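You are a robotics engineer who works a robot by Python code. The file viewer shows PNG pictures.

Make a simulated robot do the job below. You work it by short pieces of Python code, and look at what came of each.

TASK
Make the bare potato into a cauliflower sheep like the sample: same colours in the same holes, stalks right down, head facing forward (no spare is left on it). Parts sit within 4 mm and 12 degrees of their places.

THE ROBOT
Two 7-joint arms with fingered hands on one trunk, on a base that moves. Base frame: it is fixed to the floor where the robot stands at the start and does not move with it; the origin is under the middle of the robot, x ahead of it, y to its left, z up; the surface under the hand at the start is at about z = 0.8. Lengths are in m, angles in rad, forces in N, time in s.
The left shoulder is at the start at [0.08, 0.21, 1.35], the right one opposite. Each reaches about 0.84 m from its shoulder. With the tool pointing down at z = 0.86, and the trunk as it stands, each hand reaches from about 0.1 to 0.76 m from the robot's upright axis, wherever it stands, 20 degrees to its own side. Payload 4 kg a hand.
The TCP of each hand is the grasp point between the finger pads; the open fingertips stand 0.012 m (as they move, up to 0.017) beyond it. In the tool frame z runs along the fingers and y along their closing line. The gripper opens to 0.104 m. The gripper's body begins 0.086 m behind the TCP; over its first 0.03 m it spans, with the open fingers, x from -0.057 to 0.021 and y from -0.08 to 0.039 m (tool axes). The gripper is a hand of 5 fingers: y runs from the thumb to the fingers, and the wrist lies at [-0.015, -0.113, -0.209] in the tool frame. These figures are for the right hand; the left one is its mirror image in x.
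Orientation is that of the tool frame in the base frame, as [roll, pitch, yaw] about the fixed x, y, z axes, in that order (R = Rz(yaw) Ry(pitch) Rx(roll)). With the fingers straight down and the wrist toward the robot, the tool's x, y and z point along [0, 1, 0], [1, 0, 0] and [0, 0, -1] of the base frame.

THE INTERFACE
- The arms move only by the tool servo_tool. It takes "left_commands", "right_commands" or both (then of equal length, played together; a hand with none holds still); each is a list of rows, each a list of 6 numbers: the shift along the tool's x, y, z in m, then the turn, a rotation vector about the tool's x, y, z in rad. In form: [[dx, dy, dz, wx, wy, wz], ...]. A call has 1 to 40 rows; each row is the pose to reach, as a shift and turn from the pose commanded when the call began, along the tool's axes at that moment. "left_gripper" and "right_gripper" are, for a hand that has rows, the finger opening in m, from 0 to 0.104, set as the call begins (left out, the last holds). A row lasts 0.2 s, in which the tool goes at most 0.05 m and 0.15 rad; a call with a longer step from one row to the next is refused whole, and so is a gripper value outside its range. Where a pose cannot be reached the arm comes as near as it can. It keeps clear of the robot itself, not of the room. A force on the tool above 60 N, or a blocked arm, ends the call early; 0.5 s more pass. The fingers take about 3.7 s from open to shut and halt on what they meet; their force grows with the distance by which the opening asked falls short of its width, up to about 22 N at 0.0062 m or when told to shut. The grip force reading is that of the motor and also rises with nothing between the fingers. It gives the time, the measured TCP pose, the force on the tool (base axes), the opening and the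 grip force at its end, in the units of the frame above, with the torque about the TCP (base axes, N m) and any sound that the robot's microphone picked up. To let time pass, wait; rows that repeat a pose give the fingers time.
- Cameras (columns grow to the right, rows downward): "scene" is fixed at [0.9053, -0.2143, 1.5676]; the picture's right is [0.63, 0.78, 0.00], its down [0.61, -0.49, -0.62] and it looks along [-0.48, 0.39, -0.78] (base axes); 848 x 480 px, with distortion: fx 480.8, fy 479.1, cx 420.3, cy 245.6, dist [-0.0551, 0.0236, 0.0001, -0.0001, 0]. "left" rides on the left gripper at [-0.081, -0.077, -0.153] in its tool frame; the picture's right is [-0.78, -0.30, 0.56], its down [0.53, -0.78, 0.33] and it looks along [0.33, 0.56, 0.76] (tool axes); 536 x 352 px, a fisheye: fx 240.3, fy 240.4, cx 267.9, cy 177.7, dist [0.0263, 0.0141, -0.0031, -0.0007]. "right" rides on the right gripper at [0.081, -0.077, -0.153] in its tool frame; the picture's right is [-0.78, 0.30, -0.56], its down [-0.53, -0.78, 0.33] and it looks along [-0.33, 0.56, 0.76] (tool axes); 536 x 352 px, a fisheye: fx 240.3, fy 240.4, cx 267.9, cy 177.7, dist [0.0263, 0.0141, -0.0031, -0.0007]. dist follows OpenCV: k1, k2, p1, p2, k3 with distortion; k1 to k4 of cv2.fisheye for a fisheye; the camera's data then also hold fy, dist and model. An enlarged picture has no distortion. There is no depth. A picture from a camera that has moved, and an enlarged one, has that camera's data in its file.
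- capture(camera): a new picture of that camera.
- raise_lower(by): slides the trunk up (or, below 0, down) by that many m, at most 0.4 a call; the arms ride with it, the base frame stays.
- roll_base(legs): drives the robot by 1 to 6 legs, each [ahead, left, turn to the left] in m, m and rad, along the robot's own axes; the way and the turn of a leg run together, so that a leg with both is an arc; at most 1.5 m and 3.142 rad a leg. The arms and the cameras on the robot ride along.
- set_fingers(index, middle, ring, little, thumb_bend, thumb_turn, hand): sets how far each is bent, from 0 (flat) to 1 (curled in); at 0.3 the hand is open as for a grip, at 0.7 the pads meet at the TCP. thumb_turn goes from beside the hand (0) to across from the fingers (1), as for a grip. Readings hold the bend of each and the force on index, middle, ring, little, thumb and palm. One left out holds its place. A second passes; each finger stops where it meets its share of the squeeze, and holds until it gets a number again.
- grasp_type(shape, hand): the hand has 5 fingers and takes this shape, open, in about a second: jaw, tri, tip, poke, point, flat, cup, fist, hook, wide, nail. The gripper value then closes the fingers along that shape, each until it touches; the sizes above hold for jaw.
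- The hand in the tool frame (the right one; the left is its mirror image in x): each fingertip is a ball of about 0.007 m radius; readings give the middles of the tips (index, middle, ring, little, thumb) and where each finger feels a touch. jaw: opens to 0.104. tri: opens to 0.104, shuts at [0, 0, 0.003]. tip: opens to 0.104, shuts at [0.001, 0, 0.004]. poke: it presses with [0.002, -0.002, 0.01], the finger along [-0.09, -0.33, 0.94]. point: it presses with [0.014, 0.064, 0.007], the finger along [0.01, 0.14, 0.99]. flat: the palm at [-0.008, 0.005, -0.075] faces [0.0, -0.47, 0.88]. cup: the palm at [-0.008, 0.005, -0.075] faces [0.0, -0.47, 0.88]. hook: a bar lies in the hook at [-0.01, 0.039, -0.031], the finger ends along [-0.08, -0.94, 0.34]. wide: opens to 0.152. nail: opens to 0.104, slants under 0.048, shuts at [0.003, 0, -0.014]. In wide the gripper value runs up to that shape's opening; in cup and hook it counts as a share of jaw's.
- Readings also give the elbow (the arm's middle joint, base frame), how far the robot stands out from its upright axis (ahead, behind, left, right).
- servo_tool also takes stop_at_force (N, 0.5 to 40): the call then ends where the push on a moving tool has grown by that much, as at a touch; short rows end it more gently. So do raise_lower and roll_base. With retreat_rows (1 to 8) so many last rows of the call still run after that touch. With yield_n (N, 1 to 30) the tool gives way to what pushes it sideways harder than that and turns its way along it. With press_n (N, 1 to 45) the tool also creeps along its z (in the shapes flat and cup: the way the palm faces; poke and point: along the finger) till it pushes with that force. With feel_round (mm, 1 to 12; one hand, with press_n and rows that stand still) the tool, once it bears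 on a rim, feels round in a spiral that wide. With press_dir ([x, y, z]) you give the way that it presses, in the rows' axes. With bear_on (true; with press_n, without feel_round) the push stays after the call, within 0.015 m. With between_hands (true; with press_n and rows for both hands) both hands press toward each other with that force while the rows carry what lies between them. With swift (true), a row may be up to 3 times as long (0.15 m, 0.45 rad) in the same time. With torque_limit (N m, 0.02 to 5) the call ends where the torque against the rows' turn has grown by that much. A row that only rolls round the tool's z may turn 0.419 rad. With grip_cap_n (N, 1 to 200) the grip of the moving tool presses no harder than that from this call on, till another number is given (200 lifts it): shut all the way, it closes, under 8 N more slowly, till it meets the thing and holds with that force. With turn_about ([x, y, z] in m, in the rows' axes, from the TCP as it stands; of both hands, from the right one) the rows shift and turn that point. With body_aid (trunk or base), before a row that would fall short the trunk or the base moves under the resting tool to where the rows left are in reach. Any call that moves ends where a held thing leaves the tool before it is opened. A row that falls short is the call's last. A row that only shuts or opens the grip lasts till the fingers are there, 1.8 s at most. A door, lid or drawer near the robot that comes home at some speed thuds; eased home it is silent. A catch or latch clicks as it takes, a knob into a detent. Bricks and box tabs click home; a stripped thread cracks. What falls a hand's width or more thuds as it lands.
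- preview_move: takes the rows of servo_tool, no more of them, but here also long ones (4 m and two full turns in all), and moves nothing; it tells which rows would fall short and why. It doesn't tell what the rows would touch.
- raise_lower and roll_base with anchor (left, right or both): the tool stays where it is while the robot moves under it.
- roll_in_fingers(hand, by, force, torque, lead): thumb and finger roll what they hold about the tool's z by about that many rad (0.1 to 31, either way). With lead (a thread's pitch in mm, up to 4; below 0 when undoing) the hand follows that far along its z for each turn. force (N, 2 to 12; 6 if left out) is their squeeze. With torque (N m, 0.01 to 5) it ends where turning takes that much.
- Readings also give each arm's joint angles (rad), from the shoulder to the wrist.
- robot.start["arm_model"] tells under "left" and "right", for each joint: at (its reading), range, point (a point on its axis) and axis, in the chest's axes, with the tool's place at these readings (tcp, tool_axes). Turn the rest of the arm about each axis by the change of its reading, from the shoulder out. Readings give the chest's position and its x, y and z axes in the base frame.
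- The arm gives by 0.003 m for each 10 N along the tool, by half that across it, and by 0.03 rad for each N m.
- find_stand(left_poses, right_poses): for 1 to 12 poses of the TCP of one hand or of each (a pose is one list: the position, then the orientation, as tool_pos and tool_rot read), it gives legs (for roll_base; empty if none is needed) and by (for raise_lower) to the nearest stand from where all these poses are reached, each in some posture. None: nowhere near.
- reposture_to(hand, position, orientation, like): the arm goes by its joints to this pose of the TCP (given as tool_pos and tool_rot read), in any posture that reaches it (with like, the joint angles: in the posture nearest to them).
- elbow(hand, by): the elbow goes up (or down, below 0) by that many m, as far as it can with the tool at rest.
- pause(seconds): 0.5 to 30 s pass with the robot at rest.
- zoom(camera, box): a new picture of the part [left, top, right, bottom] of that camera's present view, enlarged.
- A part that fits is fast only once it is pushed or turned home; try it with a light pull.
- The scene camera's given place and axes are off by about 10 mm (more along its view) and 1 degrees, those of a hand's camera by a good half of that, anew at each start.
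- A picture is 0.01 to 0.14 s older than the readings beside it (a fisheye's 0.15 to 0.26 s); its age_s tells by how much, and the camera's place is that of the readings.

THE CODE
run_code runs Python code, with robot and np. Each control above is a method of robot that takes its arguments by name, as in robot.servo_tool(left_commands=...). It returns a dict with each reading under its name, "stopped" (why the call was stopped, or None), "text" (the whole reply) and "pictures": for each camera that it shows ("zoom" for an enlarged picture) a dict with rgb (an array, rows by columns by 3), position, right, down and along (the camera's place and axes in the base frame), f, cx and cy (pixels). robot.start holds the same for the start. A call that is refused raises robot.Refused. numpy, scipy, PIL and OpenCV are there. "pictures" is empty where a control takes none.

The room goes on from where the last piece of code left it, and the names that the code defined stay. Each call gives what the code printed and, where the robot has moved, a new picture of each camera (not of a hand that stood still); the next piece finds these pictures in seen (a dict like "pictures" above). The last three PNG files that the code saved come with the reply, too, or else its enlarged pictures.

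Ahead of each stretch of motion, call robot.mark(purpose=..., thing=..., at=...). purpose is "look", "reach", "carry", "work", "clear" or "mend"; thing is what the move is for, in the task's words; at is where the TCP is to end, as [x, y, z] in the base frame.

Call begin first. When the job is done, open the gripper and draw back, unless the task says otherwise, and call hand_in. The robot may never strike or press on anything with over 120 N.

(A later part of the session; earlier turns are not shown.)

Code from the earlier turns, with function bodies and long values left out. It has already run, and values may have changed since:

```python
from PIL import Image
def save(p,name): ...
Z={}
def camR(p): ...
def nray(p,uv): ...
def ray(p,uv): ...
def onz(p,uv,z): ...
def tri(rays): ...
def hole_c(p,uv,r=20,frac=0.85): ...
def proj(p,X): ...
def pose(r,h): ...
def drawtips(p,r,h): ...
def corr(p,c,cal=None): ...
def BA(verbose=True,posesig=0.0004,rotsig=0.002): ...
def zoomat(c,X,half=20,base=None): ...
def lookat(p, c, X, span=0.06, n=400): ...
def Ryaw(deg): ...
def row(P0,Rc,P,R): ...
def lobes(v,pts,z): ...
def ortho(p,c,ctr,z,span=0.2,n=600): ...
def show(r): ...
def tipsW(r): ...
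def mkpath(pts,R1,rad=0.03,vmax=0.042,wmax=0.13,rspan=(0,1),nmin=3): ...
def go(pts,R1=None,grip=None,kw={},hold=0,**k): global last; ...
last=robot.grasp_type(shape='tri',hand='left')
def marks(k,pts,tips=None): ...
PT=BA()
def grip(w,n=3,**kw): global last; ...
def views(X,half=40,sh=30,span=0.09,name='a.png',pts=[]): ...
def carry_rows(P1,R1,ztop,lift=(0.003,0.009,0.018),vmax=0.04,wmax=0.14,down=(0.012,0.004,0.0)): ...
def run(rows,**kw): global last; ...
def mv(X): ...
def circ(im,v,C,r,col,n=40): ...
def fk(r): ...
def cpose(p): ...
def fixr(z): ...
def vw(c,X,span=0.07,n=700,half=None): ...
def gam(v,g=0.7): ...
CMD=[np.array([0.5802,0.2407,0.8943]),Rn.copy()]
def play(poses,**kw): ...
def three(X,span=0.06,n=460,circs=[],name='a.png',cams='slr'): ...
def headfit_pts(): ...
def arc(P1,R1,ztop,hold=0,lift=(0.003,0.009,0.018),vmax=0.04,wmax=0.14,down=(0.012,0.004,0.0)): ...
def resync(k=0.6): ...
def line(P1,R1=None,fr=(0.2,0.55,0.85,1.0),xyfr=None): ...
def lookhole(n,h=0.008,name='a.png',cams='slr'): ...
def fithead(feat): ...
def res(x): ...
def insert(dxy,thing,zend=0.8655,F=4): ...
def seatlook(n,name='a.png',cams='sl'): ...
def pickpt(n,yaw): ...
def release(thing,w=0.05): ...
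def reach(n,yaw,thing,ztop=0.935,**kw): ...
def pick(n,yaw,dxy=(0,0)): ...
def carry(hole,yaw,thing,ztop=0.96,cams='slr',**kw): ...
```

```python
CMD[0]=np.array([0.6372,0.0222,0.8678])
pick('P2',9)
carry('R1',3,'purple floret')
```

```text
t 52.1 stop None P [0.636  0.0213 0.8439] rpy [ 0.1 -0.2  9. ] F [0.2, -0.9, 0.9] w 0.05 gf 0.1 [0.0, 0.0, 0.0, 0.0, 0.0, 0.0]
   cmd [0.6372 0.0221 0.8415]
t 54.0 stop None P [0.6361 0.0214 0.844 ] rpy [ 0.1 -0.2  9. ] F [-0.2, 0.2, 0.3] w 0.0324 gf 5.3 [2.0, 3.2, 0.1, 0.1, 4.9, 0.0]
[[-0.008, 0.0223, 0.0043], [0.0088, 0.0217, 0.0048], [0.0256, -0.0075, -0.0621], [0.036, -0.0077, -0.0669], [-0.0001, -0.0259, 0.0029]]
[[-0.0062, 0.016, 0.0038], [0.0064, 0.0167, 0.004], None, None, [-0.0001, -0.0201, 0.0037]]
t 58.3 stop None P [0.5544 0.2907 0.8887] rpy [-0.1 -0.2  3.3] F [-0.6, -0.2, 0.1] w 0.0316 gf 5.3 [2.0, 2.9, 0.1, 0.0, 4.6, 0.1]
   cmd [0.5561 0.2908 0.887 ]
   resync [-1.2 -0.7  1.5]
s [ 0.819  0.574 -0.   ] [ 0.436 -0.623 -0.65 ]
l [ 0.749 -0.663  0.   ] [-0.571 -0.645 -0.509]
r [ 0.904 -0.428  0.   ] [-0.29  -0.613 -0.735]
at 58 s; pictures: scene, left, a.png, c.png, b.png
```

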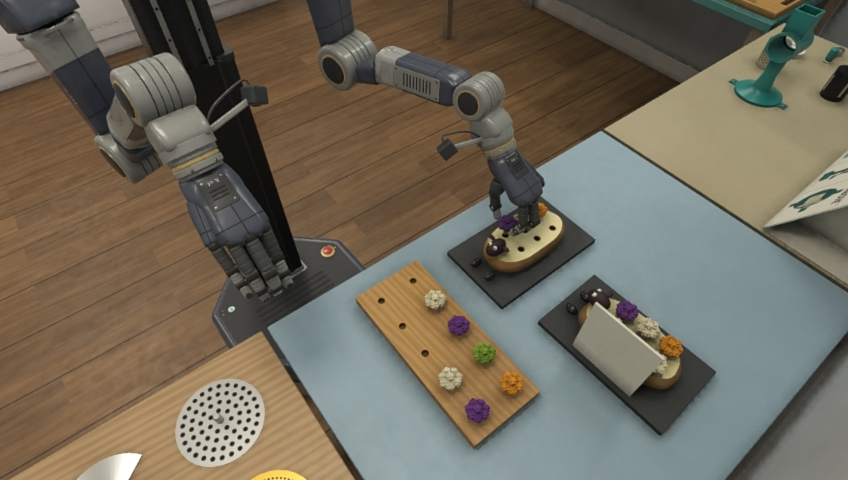

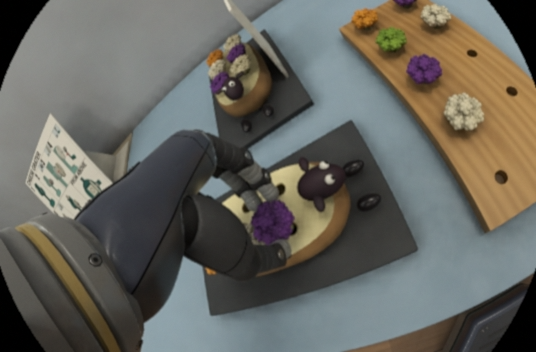

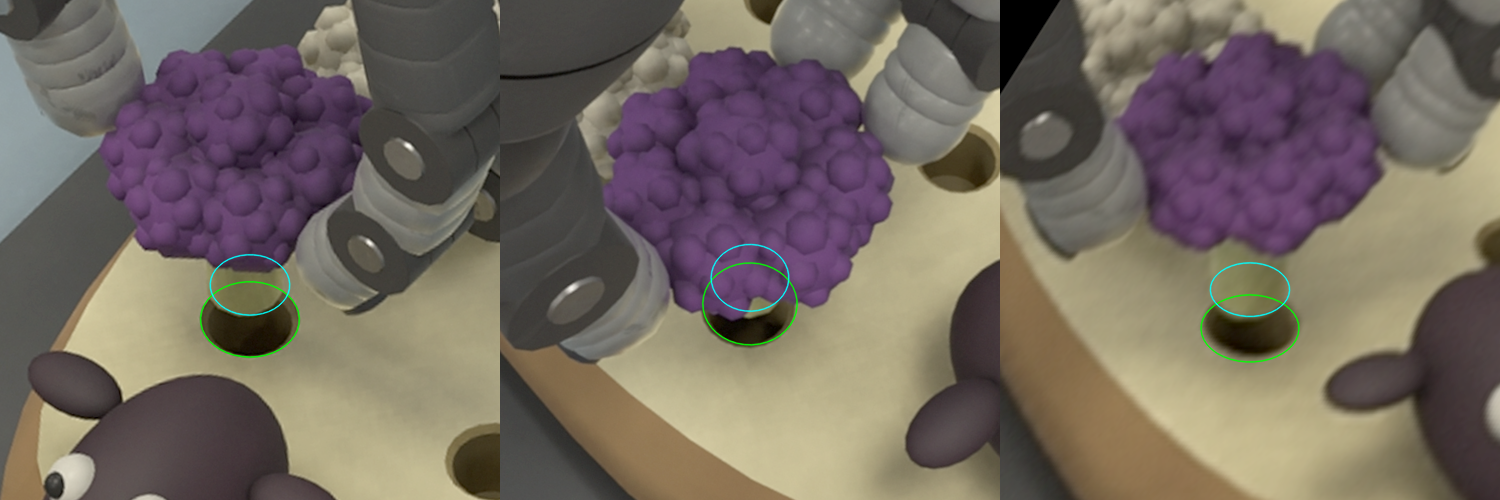

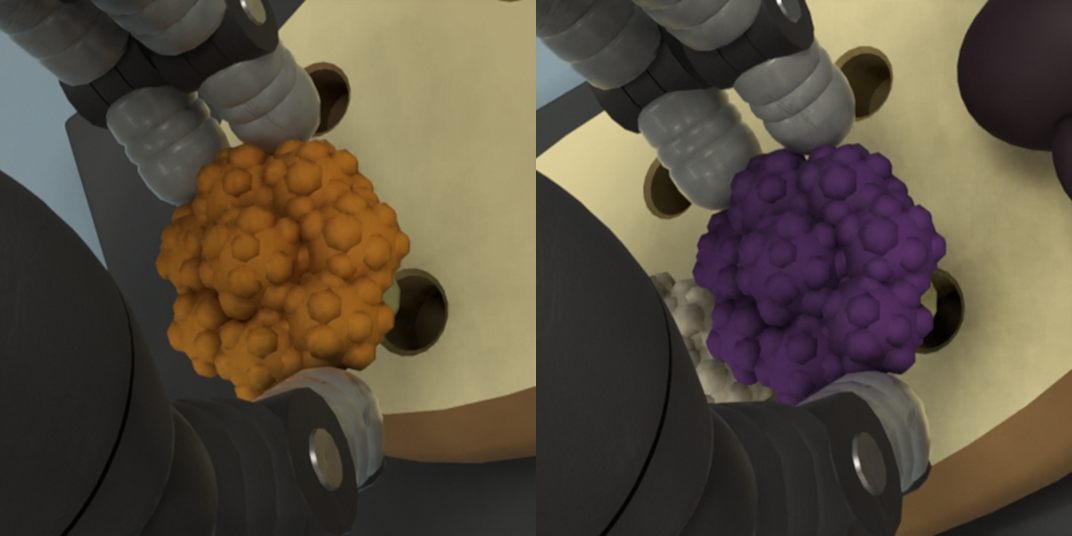

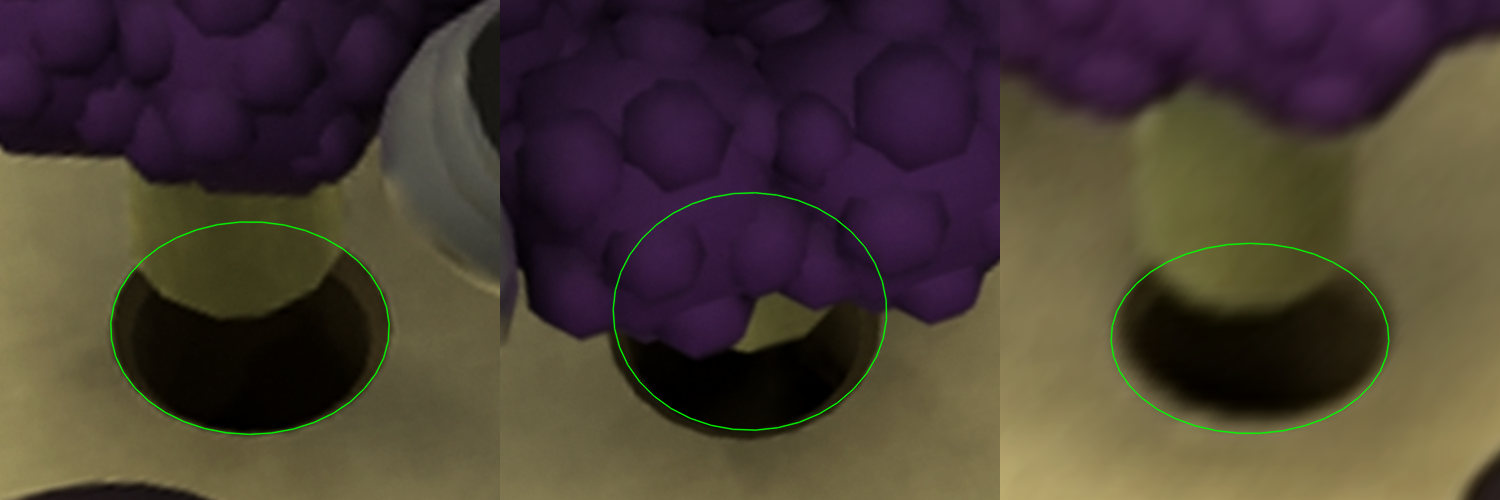

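```python
insert([0.00065,0.00033],'purple floret',zend=CMD[0][2]-0.0206)
seatlook('R1',cams='slr')
```

```text
t 60.1 stop None P [0.5562 0.2914 0.8683] rpy [-0.1 -0.3  3.2] F [0.6, 0.1, 2.0] w 0.0317 gf 5.3 [2.1, 2.8, 0.0, 0.0, 4.9, 0.1]
   cmd [0.5564 0.291  0.8669]
at 60 s; pictures: scene, left, a.png
```

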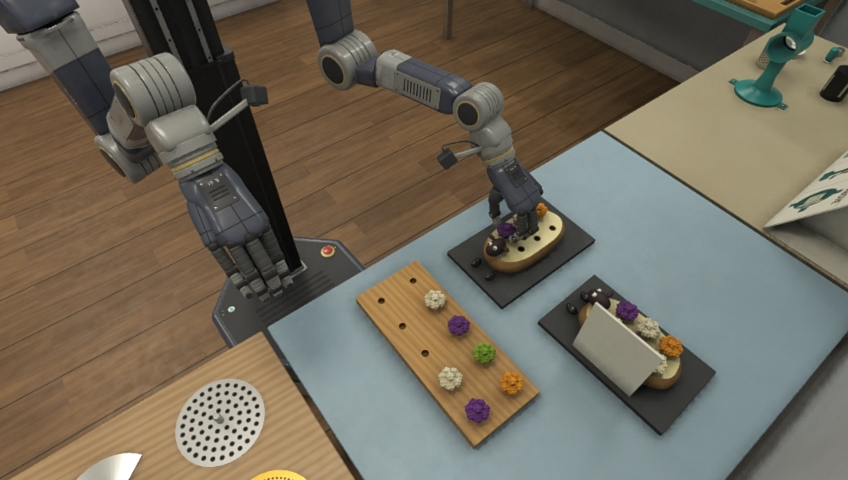

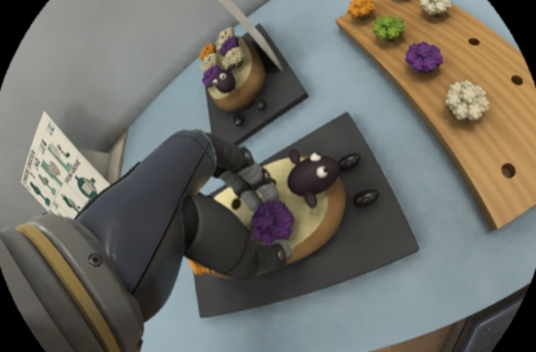

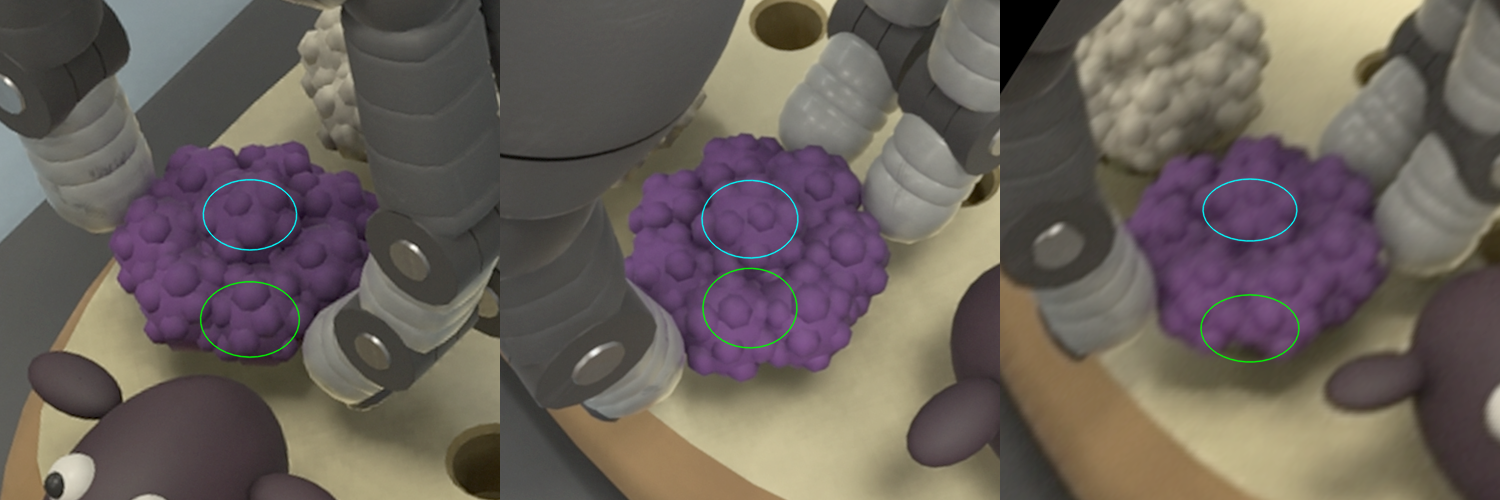

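```python
release('purple floret')
reach('W2',-42,'white floret',ztop=0.93)
seatlook('R1','b.png','s')
```

```text
t 61.6 stop None P [0.5564 0.2912 0.8678] rpy [-0.1 -0.2  3.2] F [-0.4, 0.8, 0.1] w 0.0498 gf 0.1 [0.0, 0.0, 0.1, 0.0, 0.0, 0.1]
   cmd [0.5564 0.291  0.8669]
t 64.7 stop None P [0.5752 0.0967 0.8679] rpy [  0.3  -0.1 -42.1] F [-0.1, -0.3, -0.1] w 0.0498 gf 0.0 [0.1, 0.0, 0.0, 0.0, 0.1, 0.0]
   cmd [0.5753 0.0961 0.868 ]
   resync [-0.2 -0.6 -0.1]
at 65 s; pictures: scene, left, a.png, b.png
```

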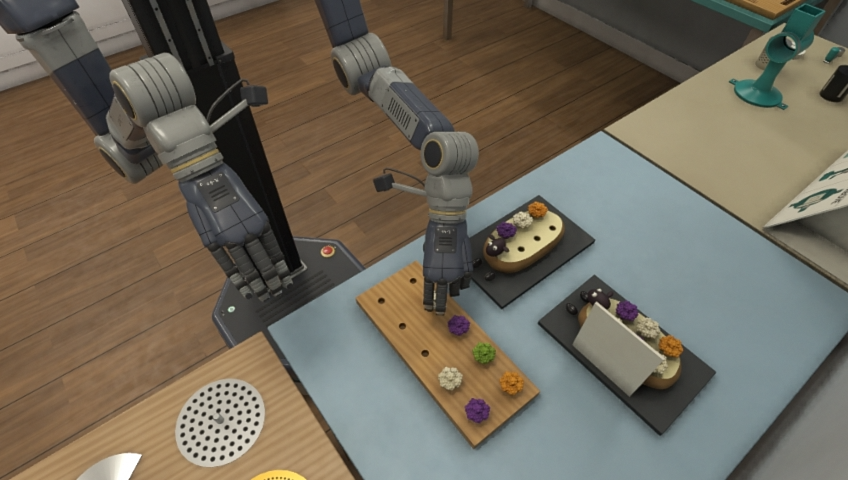

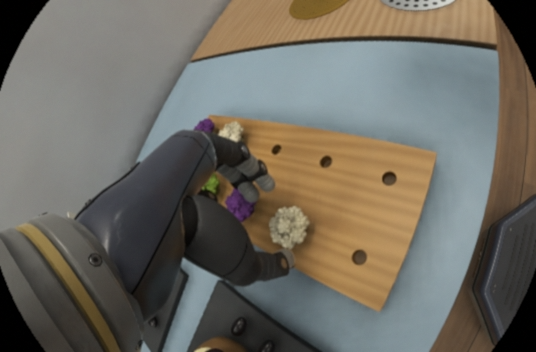

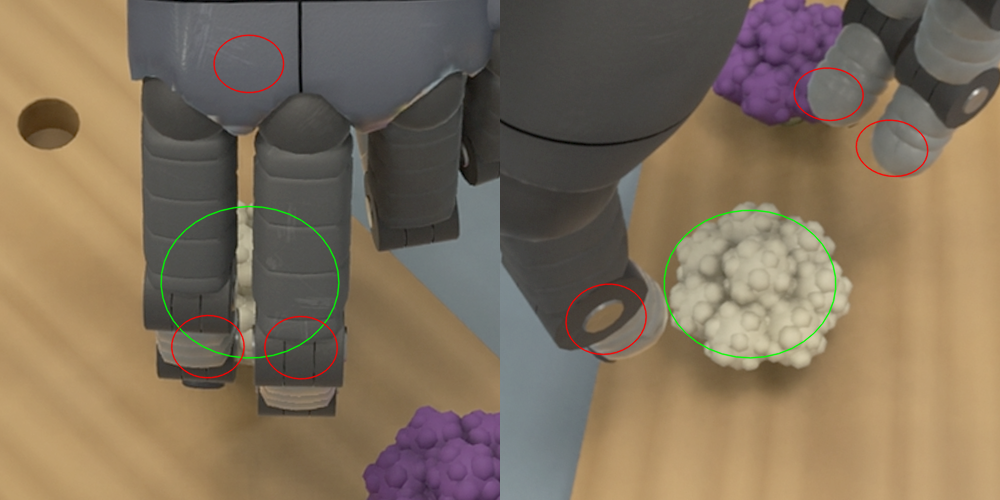

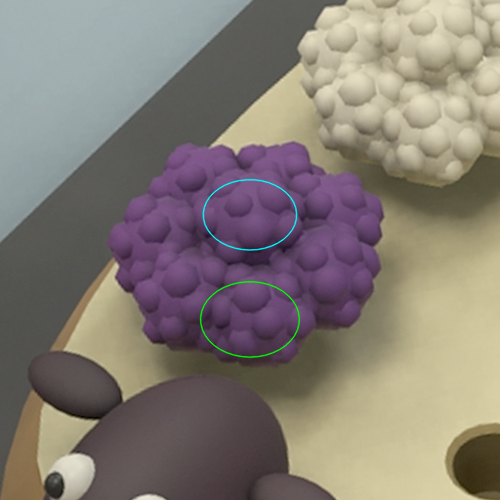

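```python
CMD[0]=np.array([0.5753,0.0965,0.8680])
pick('W2',-42)
carry('L3',-52,'white floret')
```

```text
t 65.8 stop None P [0.5754 0.0966 0.841 ] rpy [  0.2   0.  -42. ] F [0.2, -0.1, -0.3] w 0.0498 gf 0.0 [0.0, 0.0, 0.0, 0.1, 0.0, 0.1]
   cmd [0.5753 0.0961 0.8415]
t 67.7 stop None P [0.5759 0.0961 0.8427] rpy [  0.2  -0.1 -42. ] F [-0.4, 0.7, -0.1] w 0.0305 gf 6.3 [3.2, 1.8, 0.1, 0.0, 5.2, 0.0]
[[-0.0095, 0.0218, 0.004], [0.0089, 0.0207, 0.0047], [0.0244, -0.0071, -0.0624], [0.0358, -0.0075, -0.0663], [0.0, -0.025, 0.003]]
[[-0.0077, 0.0173, 0.0042], [0.0073, 0.0153, 0.004], None, None, [0.0002, -0.019, 0.0032]]
t 72.0 stop None P [0.6031 0.3755 0.8857] rpy [  0.2   0.  -51.9] F [0.7, -0.2, 0.2] w 0.0318 gf 8.3 [3.9, 3.1, 0.0, 0.0, 6.8, 0.0]
   cmd [0.6024 0.3751 0.887 ]
   resync [ 1.3  0.5 -1.1]
s [ 0.887  0.461 -0.   ] [ 0.339 -0.652 -0.678]
l [-0.116 -0.993  0.   ] [-0.858  0.1   -0.504]
r [ 0.898 -0.44   0.   ] [-0.26  -0.531 -0.807]
at 72 s; pictures: scene, left, a.png, c.png, b.png
```

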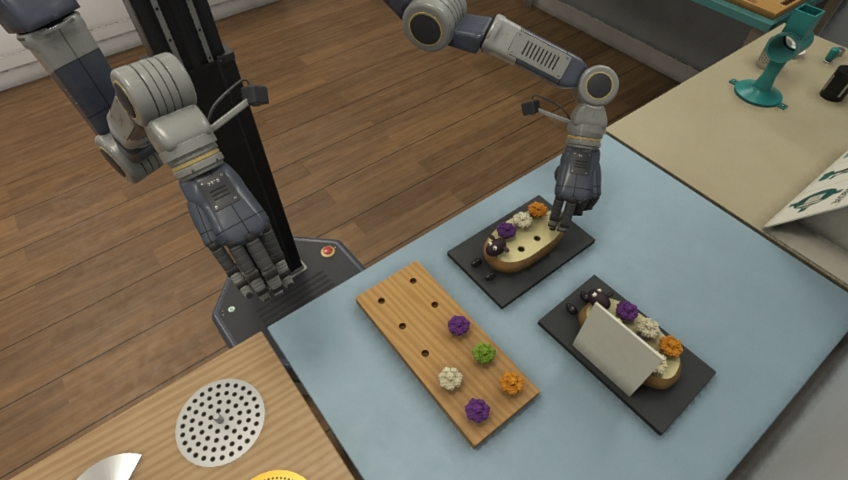

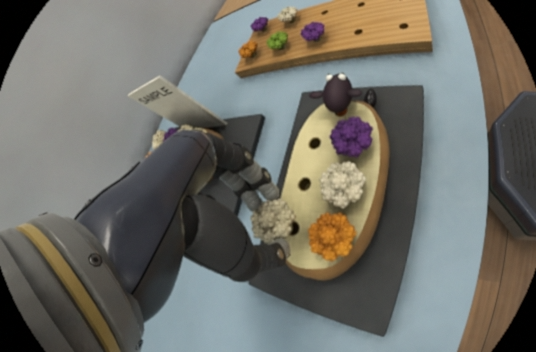

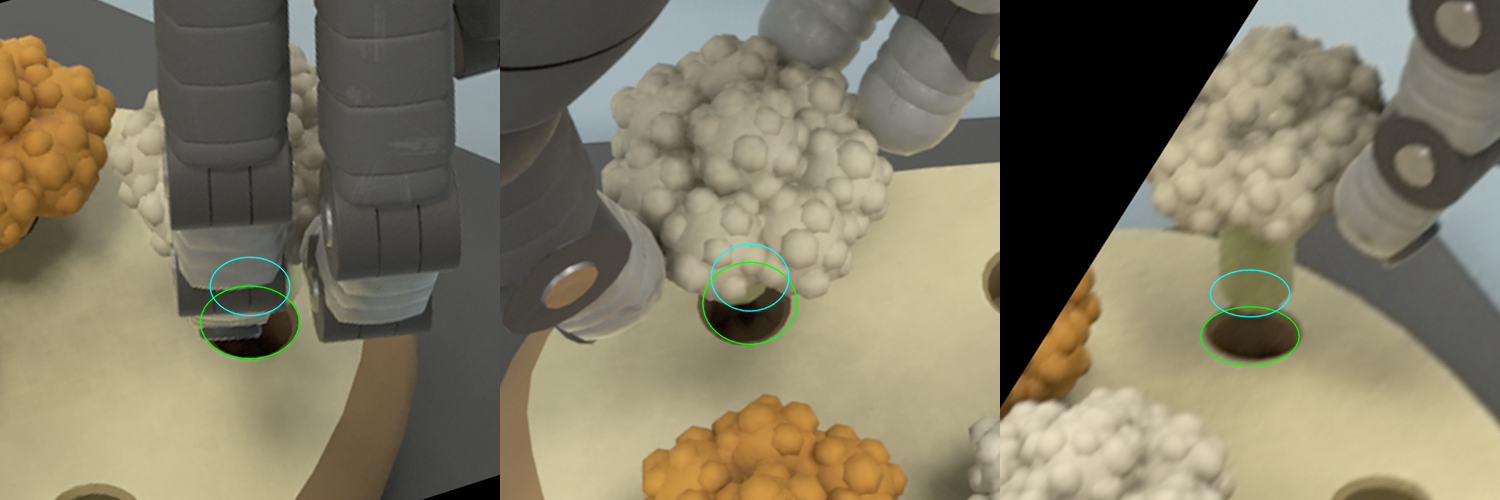

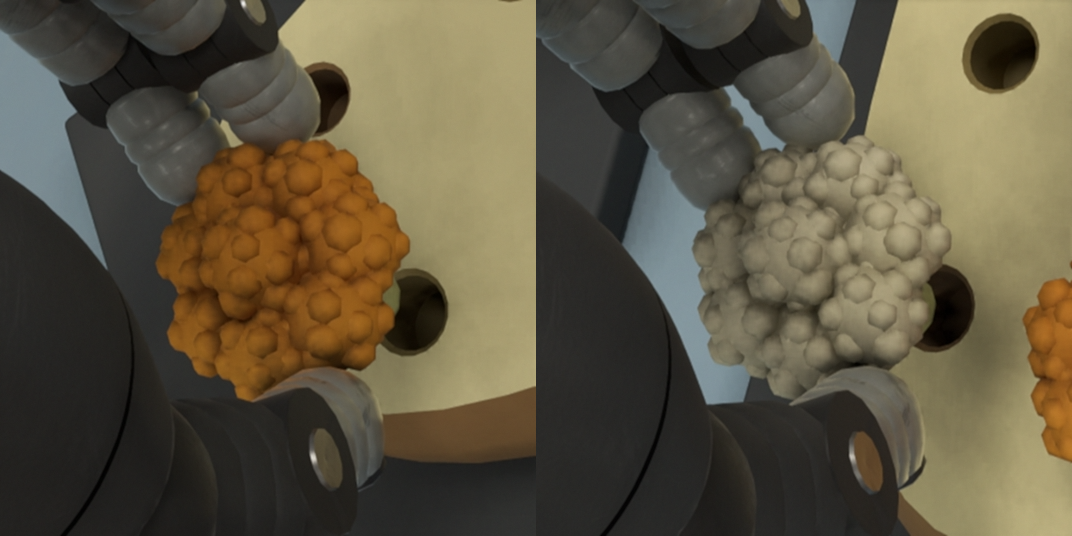

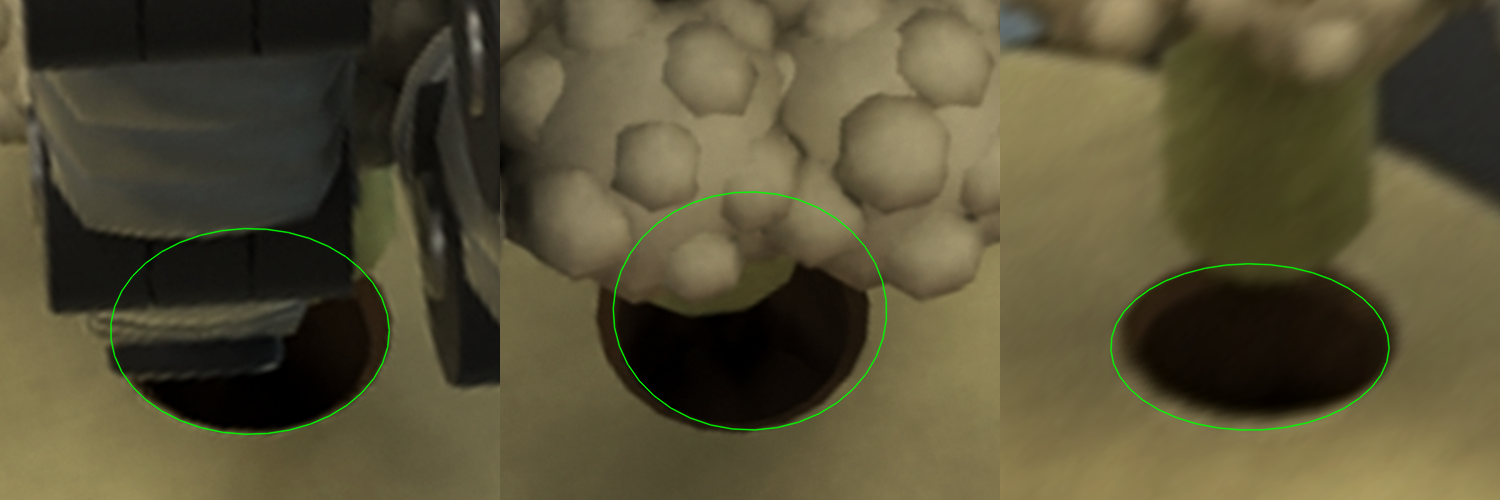

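```python
insert([-0.0012,-0.0012],'white floret',zend=CMD[0][2]-0.0208)
seatlook('L3',cams='slr')
three(PT['L3']+[-0.02,0.01,0.018],0.1,700,[],name='b.png',cams='l')
```

```text
t 74.1 stop None P [0.6023 0.3744 0.8681] rpy [  0.3   0.  -51.8] F [-0.4, 1.4, 1.2] w 0.0319 gf 8.2 [4.2, 2.5, 0.1, 0.1, 8.1, 0.1]
   cmd [0.6016 0.3741 0.8659]
at 74 s; pictures: scene, left, a.png, b.png
```

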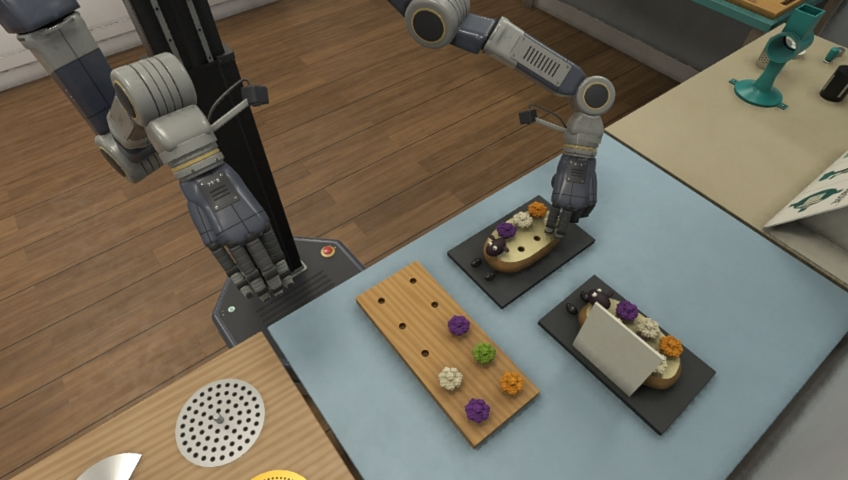

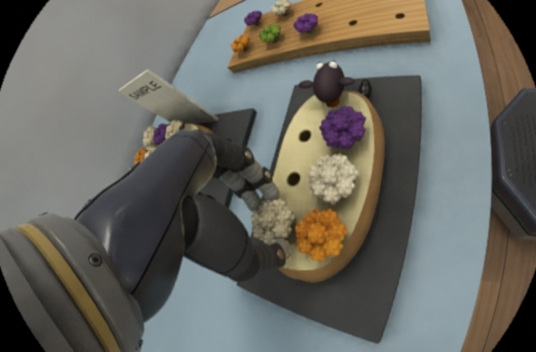

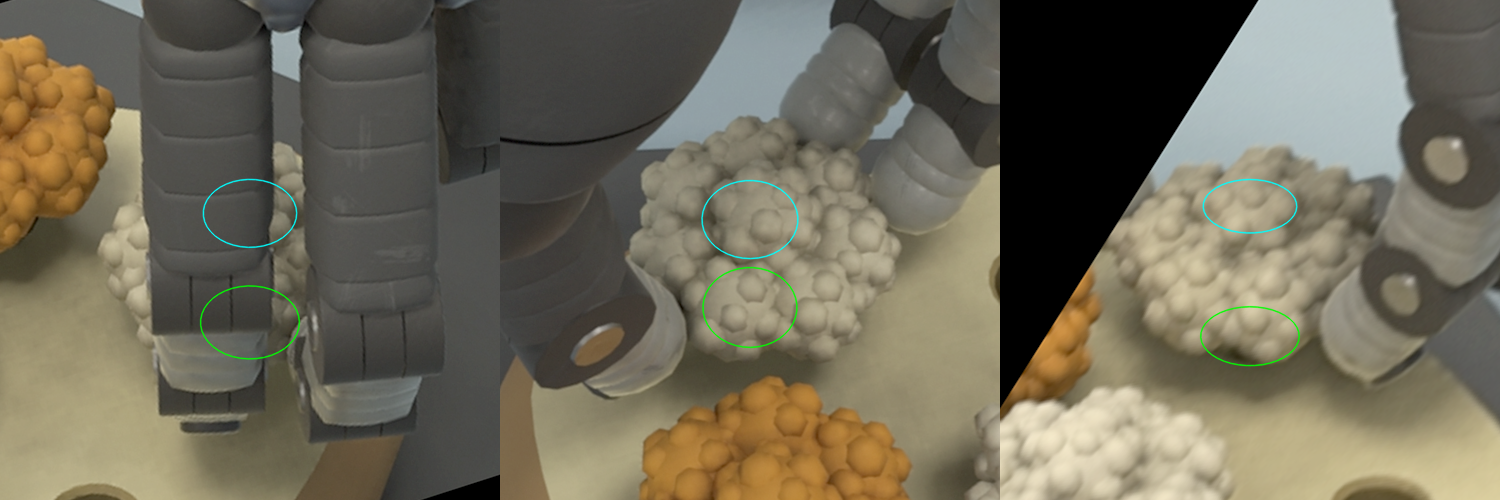

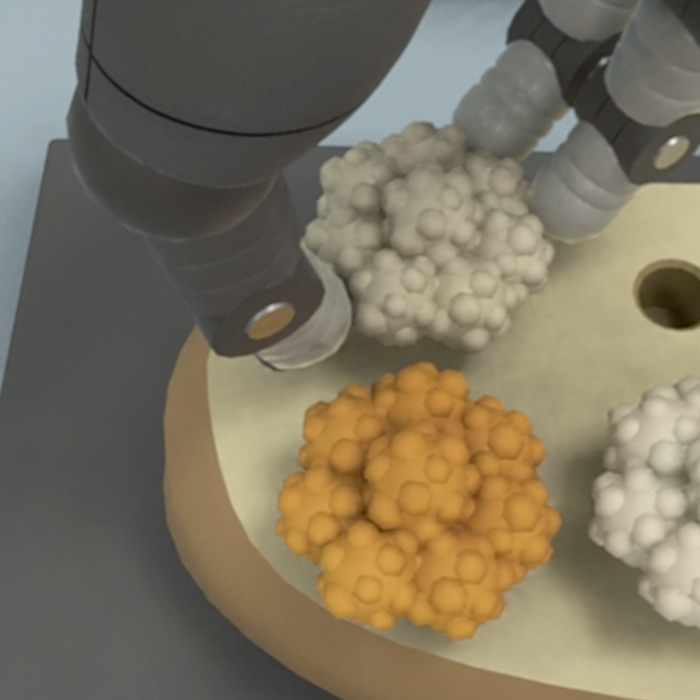

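```python
release('white floret')
three(PT['L3']+[-0.02,0.01,0.018],0.1,700,[],name='c.png',cams='l')
reach('P1',-42,'purple floret',ztop=0.925)
seatlook('L3','b.png','s')
```

```text
t 75.6 stop None P [0.6021 0.3723 0.8659] rpy [  0.3   0.  -51.8] F [-0.3, 0.1, 0.0] w 0.0506 gf 0.0 [0.0, 0.1, 0.1, 0.0, 0.0, 0.1]
   cmd [0.6016 0.3741 0.8659]
t 79.7 stop None P [0.6389 0.0927 0.8678] rpy [  0.1  -0.1 -41.9] F [0.2, 0.1, -0.2] w 0.0505 gf 0.1 [0.0, 0.0, 0.1, 0.0, 0.0, 0.0]
   cmd [0.6402 0.0939 0.868 ]
   resync [-1.1 -0.5 -0.2]
at 80 s; pictures: scene, left, c.png, a.png, b.png
```

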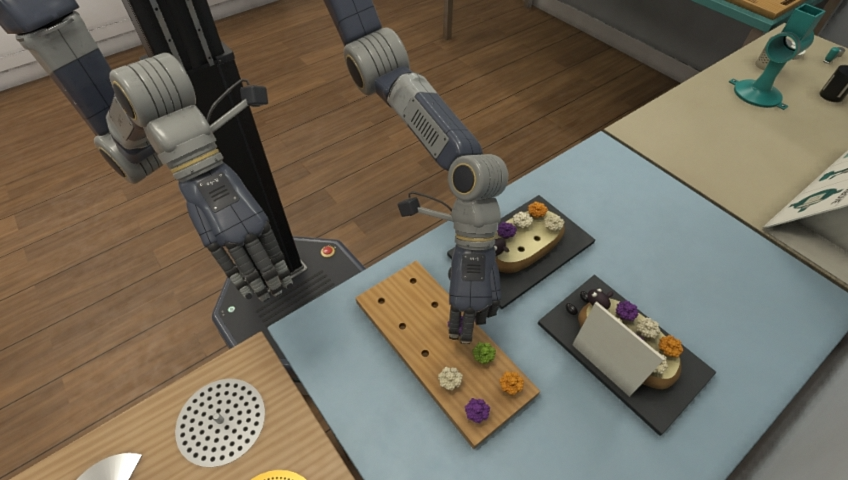

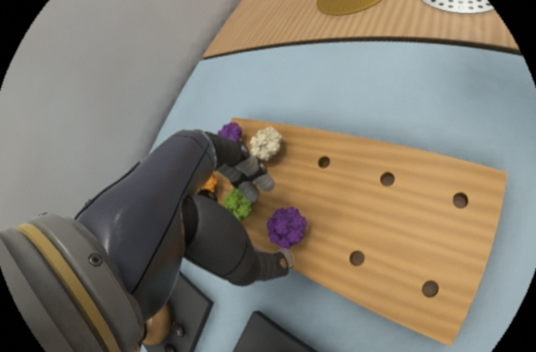

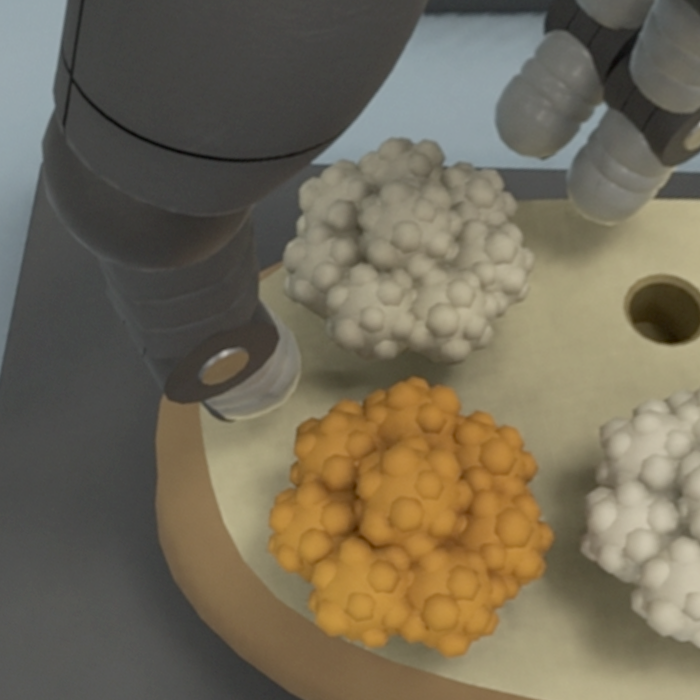

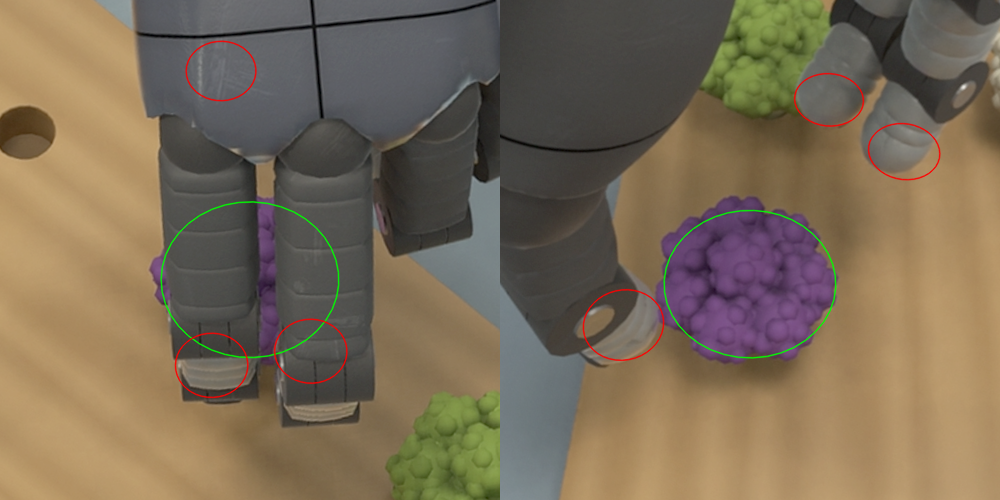

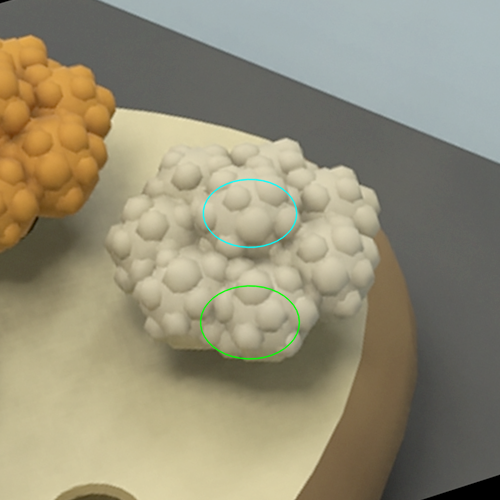

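```python
CMD[0]=np.array([0.6402,0.0939,0.8679])
pick('P1',-42)
carry('L2',-47.4,'purple floret')
```

```text
t 80.8 stop None P [0.6396 0.093  0.8428] rpy [  0.1  -0.3 -41.9] F [0.9, 0.2, -0.2] w 0.0505 gf 0.1 [0.0, 0.0, 0.1, 0.0, 0.0, 0.1]
   cmd [0.6402 0.0939 0.8415]
t 82.7 stop None P [0.6395 0.0931 0.843 ] rpy [  0.1  -0.3 -41.9] F [0.3, -0.1, 1.2] w 0.0316 gf 6.6 [2.3, 2.9, 0.0, 0.0, 4.9, 0.0]
[[-0.0091, 0.0227, 0.0036], [0.0076, 0.0238, 0.0042], [0.0249, -0.0073, -0.0613], [0.0361, -0.0061, -0.0684], [0.0003, -0.0244, 0.0028]]
[[-0.0064, 0.0178, 0.0042], [0.006, 0.0176, 0.0044], None, None, [-0.0001, -0.0187, 0.003]]
t 86.9 stop None P [0.5989 0.3323 0.8882] rpy [  0.3  -0.  -47.4] F [0.7, 0.2, -0.2] w 0.0318 gf 8.3 [3.1, 3.5, 0.0, 0.0, 6.8, 0.0]
   cmd [0.6006 0.3323 0.887 ]
   resync [-0.7 -0.1  0.9]
s [ 0.871  0.492 -0.   ] [ 0.371 -0.657 -0.656]
l [-0.034 -0.999  0.   ] [-0.862  0.029 -0.505]
r [ 0.879 -0.476  0.   ] [-0.297 -0.549 -0.781]
at 87 s; pictures: scene, left, a.png, c.png, b.png
```

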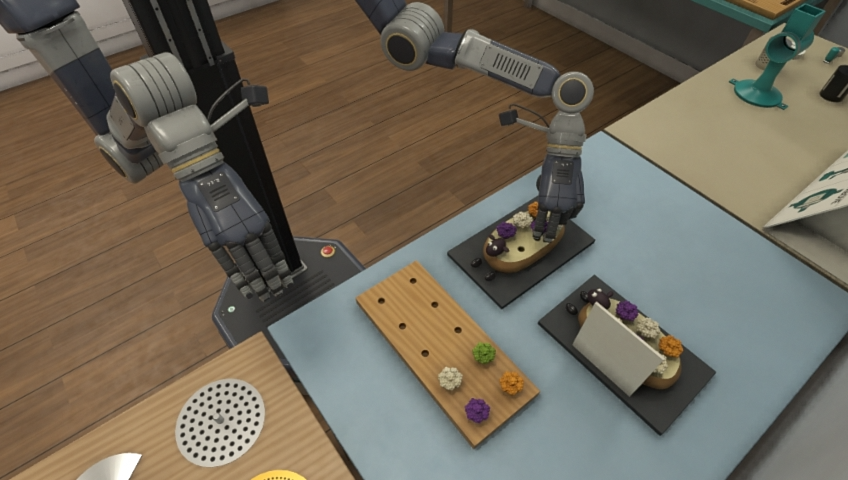

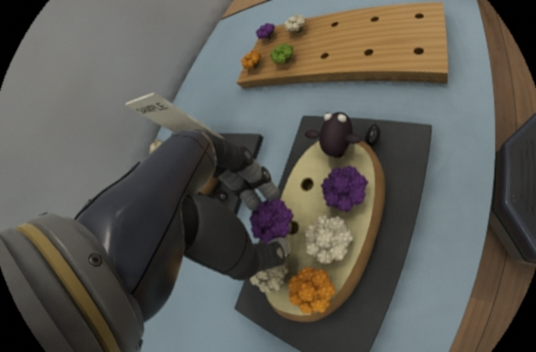

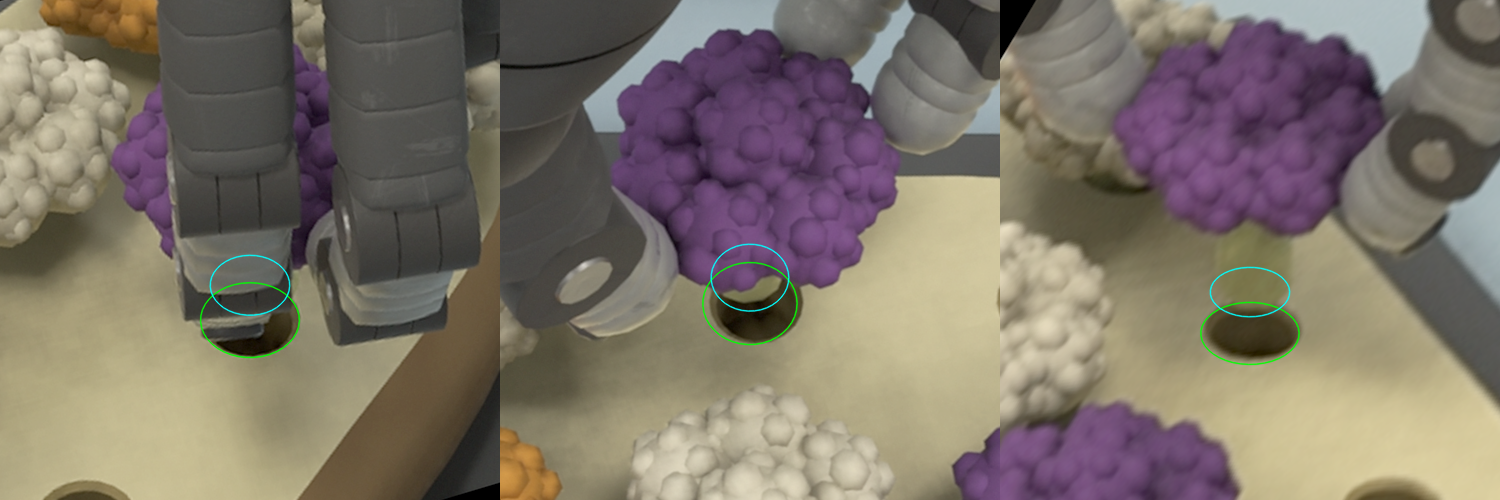

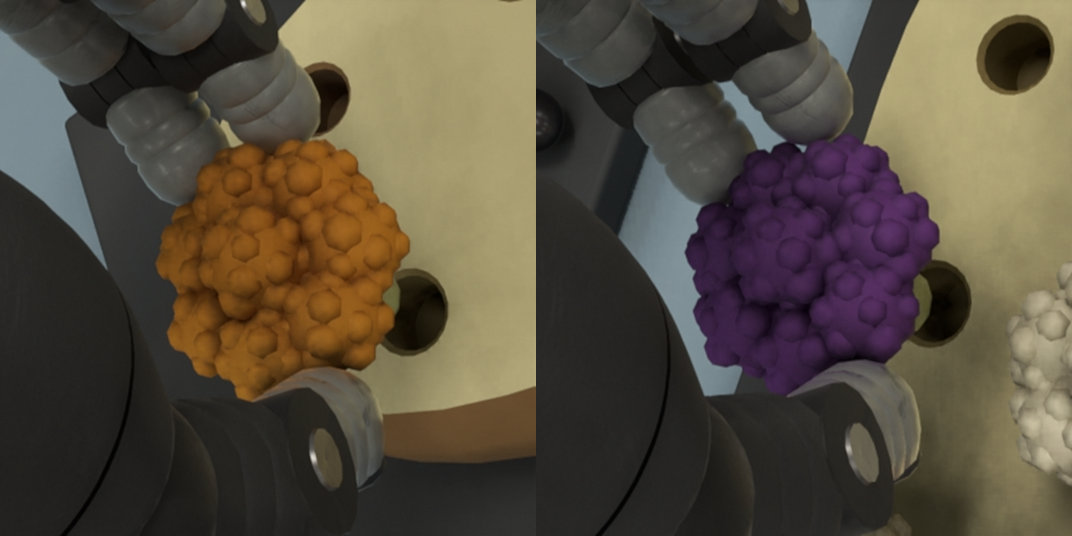

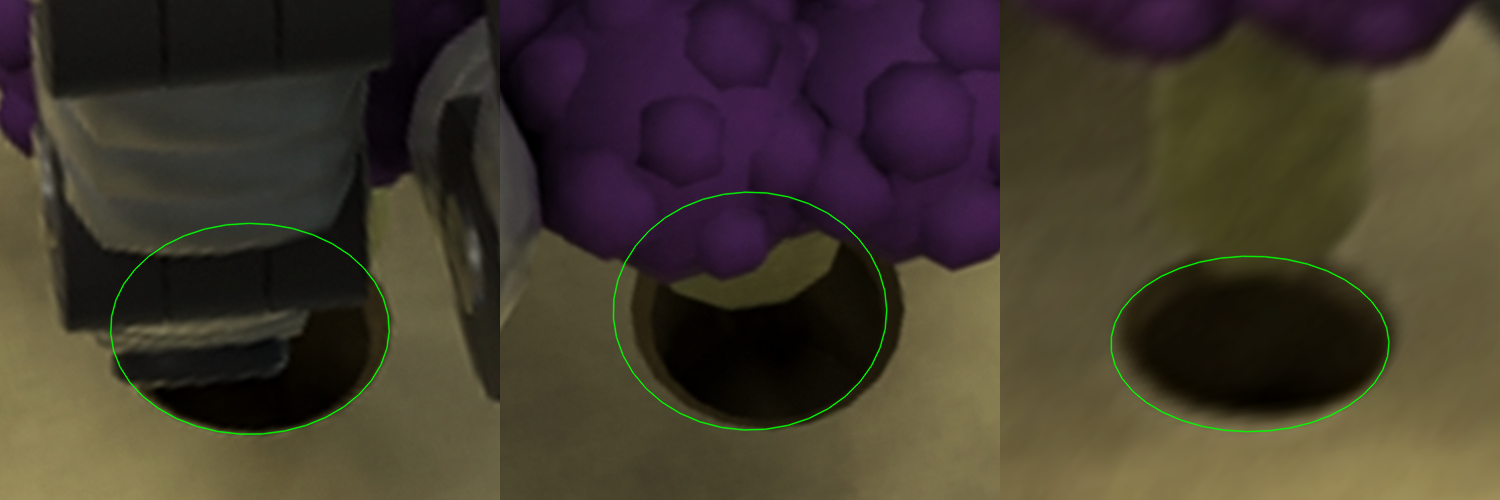

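```python
insert([-0.0009,-0.0012],'purple floret',zend=CMD[0][2]-0.0216)
seatlook('L2',cams='slr')
three(PT['L2']+[-0.02,0.02,0.018],0.11,700,[],name='b.png',cams='lr')
for P,y in [((0.702,0.0192,0.94),-10),((0.702,0.0192,0.92),-10),((0.702,0.0192,0.94),-30),((0.702,0.0192,0.94),-42),((0.702,0.0192,0.8415),0),((0.702,0.0192,0.8415),-15)]:
    print(P,y,robot.preview_move(left_commands=[row(CMD[0],CMD[1],P,Ryaw(y))])['text'].split('\n')[0])
print(last['left_joint angles'],last['trunk travel left (down, up)'])
```

```text
t 89.3 stop stopped in row 9 (left hand): the force on the tool changed by as much as was asked; the commanded pose now lies on the row's line, as far along as the tool got P [0.5997 0.3292 0.8681] rpy [  0.3  -0.  -47.4] F [-0.8, 1.6, 1.6] w 0.0308 gf 8.1 [3.7, 3.8, 0.1, 0.0, 7.8, 0.0]
   cmd [0.5995 0.331  0.8681]
(0.702, 0.0192, 0.94) -10 every row is in reach
(0.702, 0.0192, 0.92) -10 every row is in reach
(0.702, 0.0192, 0.94) -30 every row is in reach
(0.702, 0.0192, 0.94) -42 every row is in reach
(0.702, 0.0192, 0.8415) 0 left hand would fall short: row 1 (row 1: joint 4 at its end (1 is at the shoulder); short by 0.028 m and 0.07 rad; the last pose is in reach with the trunk moved by -0.05 m; with body_aid the robot looks for a place from which the rows are in reach)
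(0.702, 0.0192, 0.8415) -15 left hand would fall short: row 1 (row 1: joint 4 at its end (1 is at the shoulder); short by 0.03 m and 0.052 rad; the last pose is in reach with the trunk moved by -0.15 m; with body_aid the robot looks for a place from which the rows are in reach)
[0.471, 0.805, -0.098, 0.541, 0.733, -1.189, -1.452] [-0.725, 0.115]
at 89 s; pictures: scene, left, a.png, b.png
```

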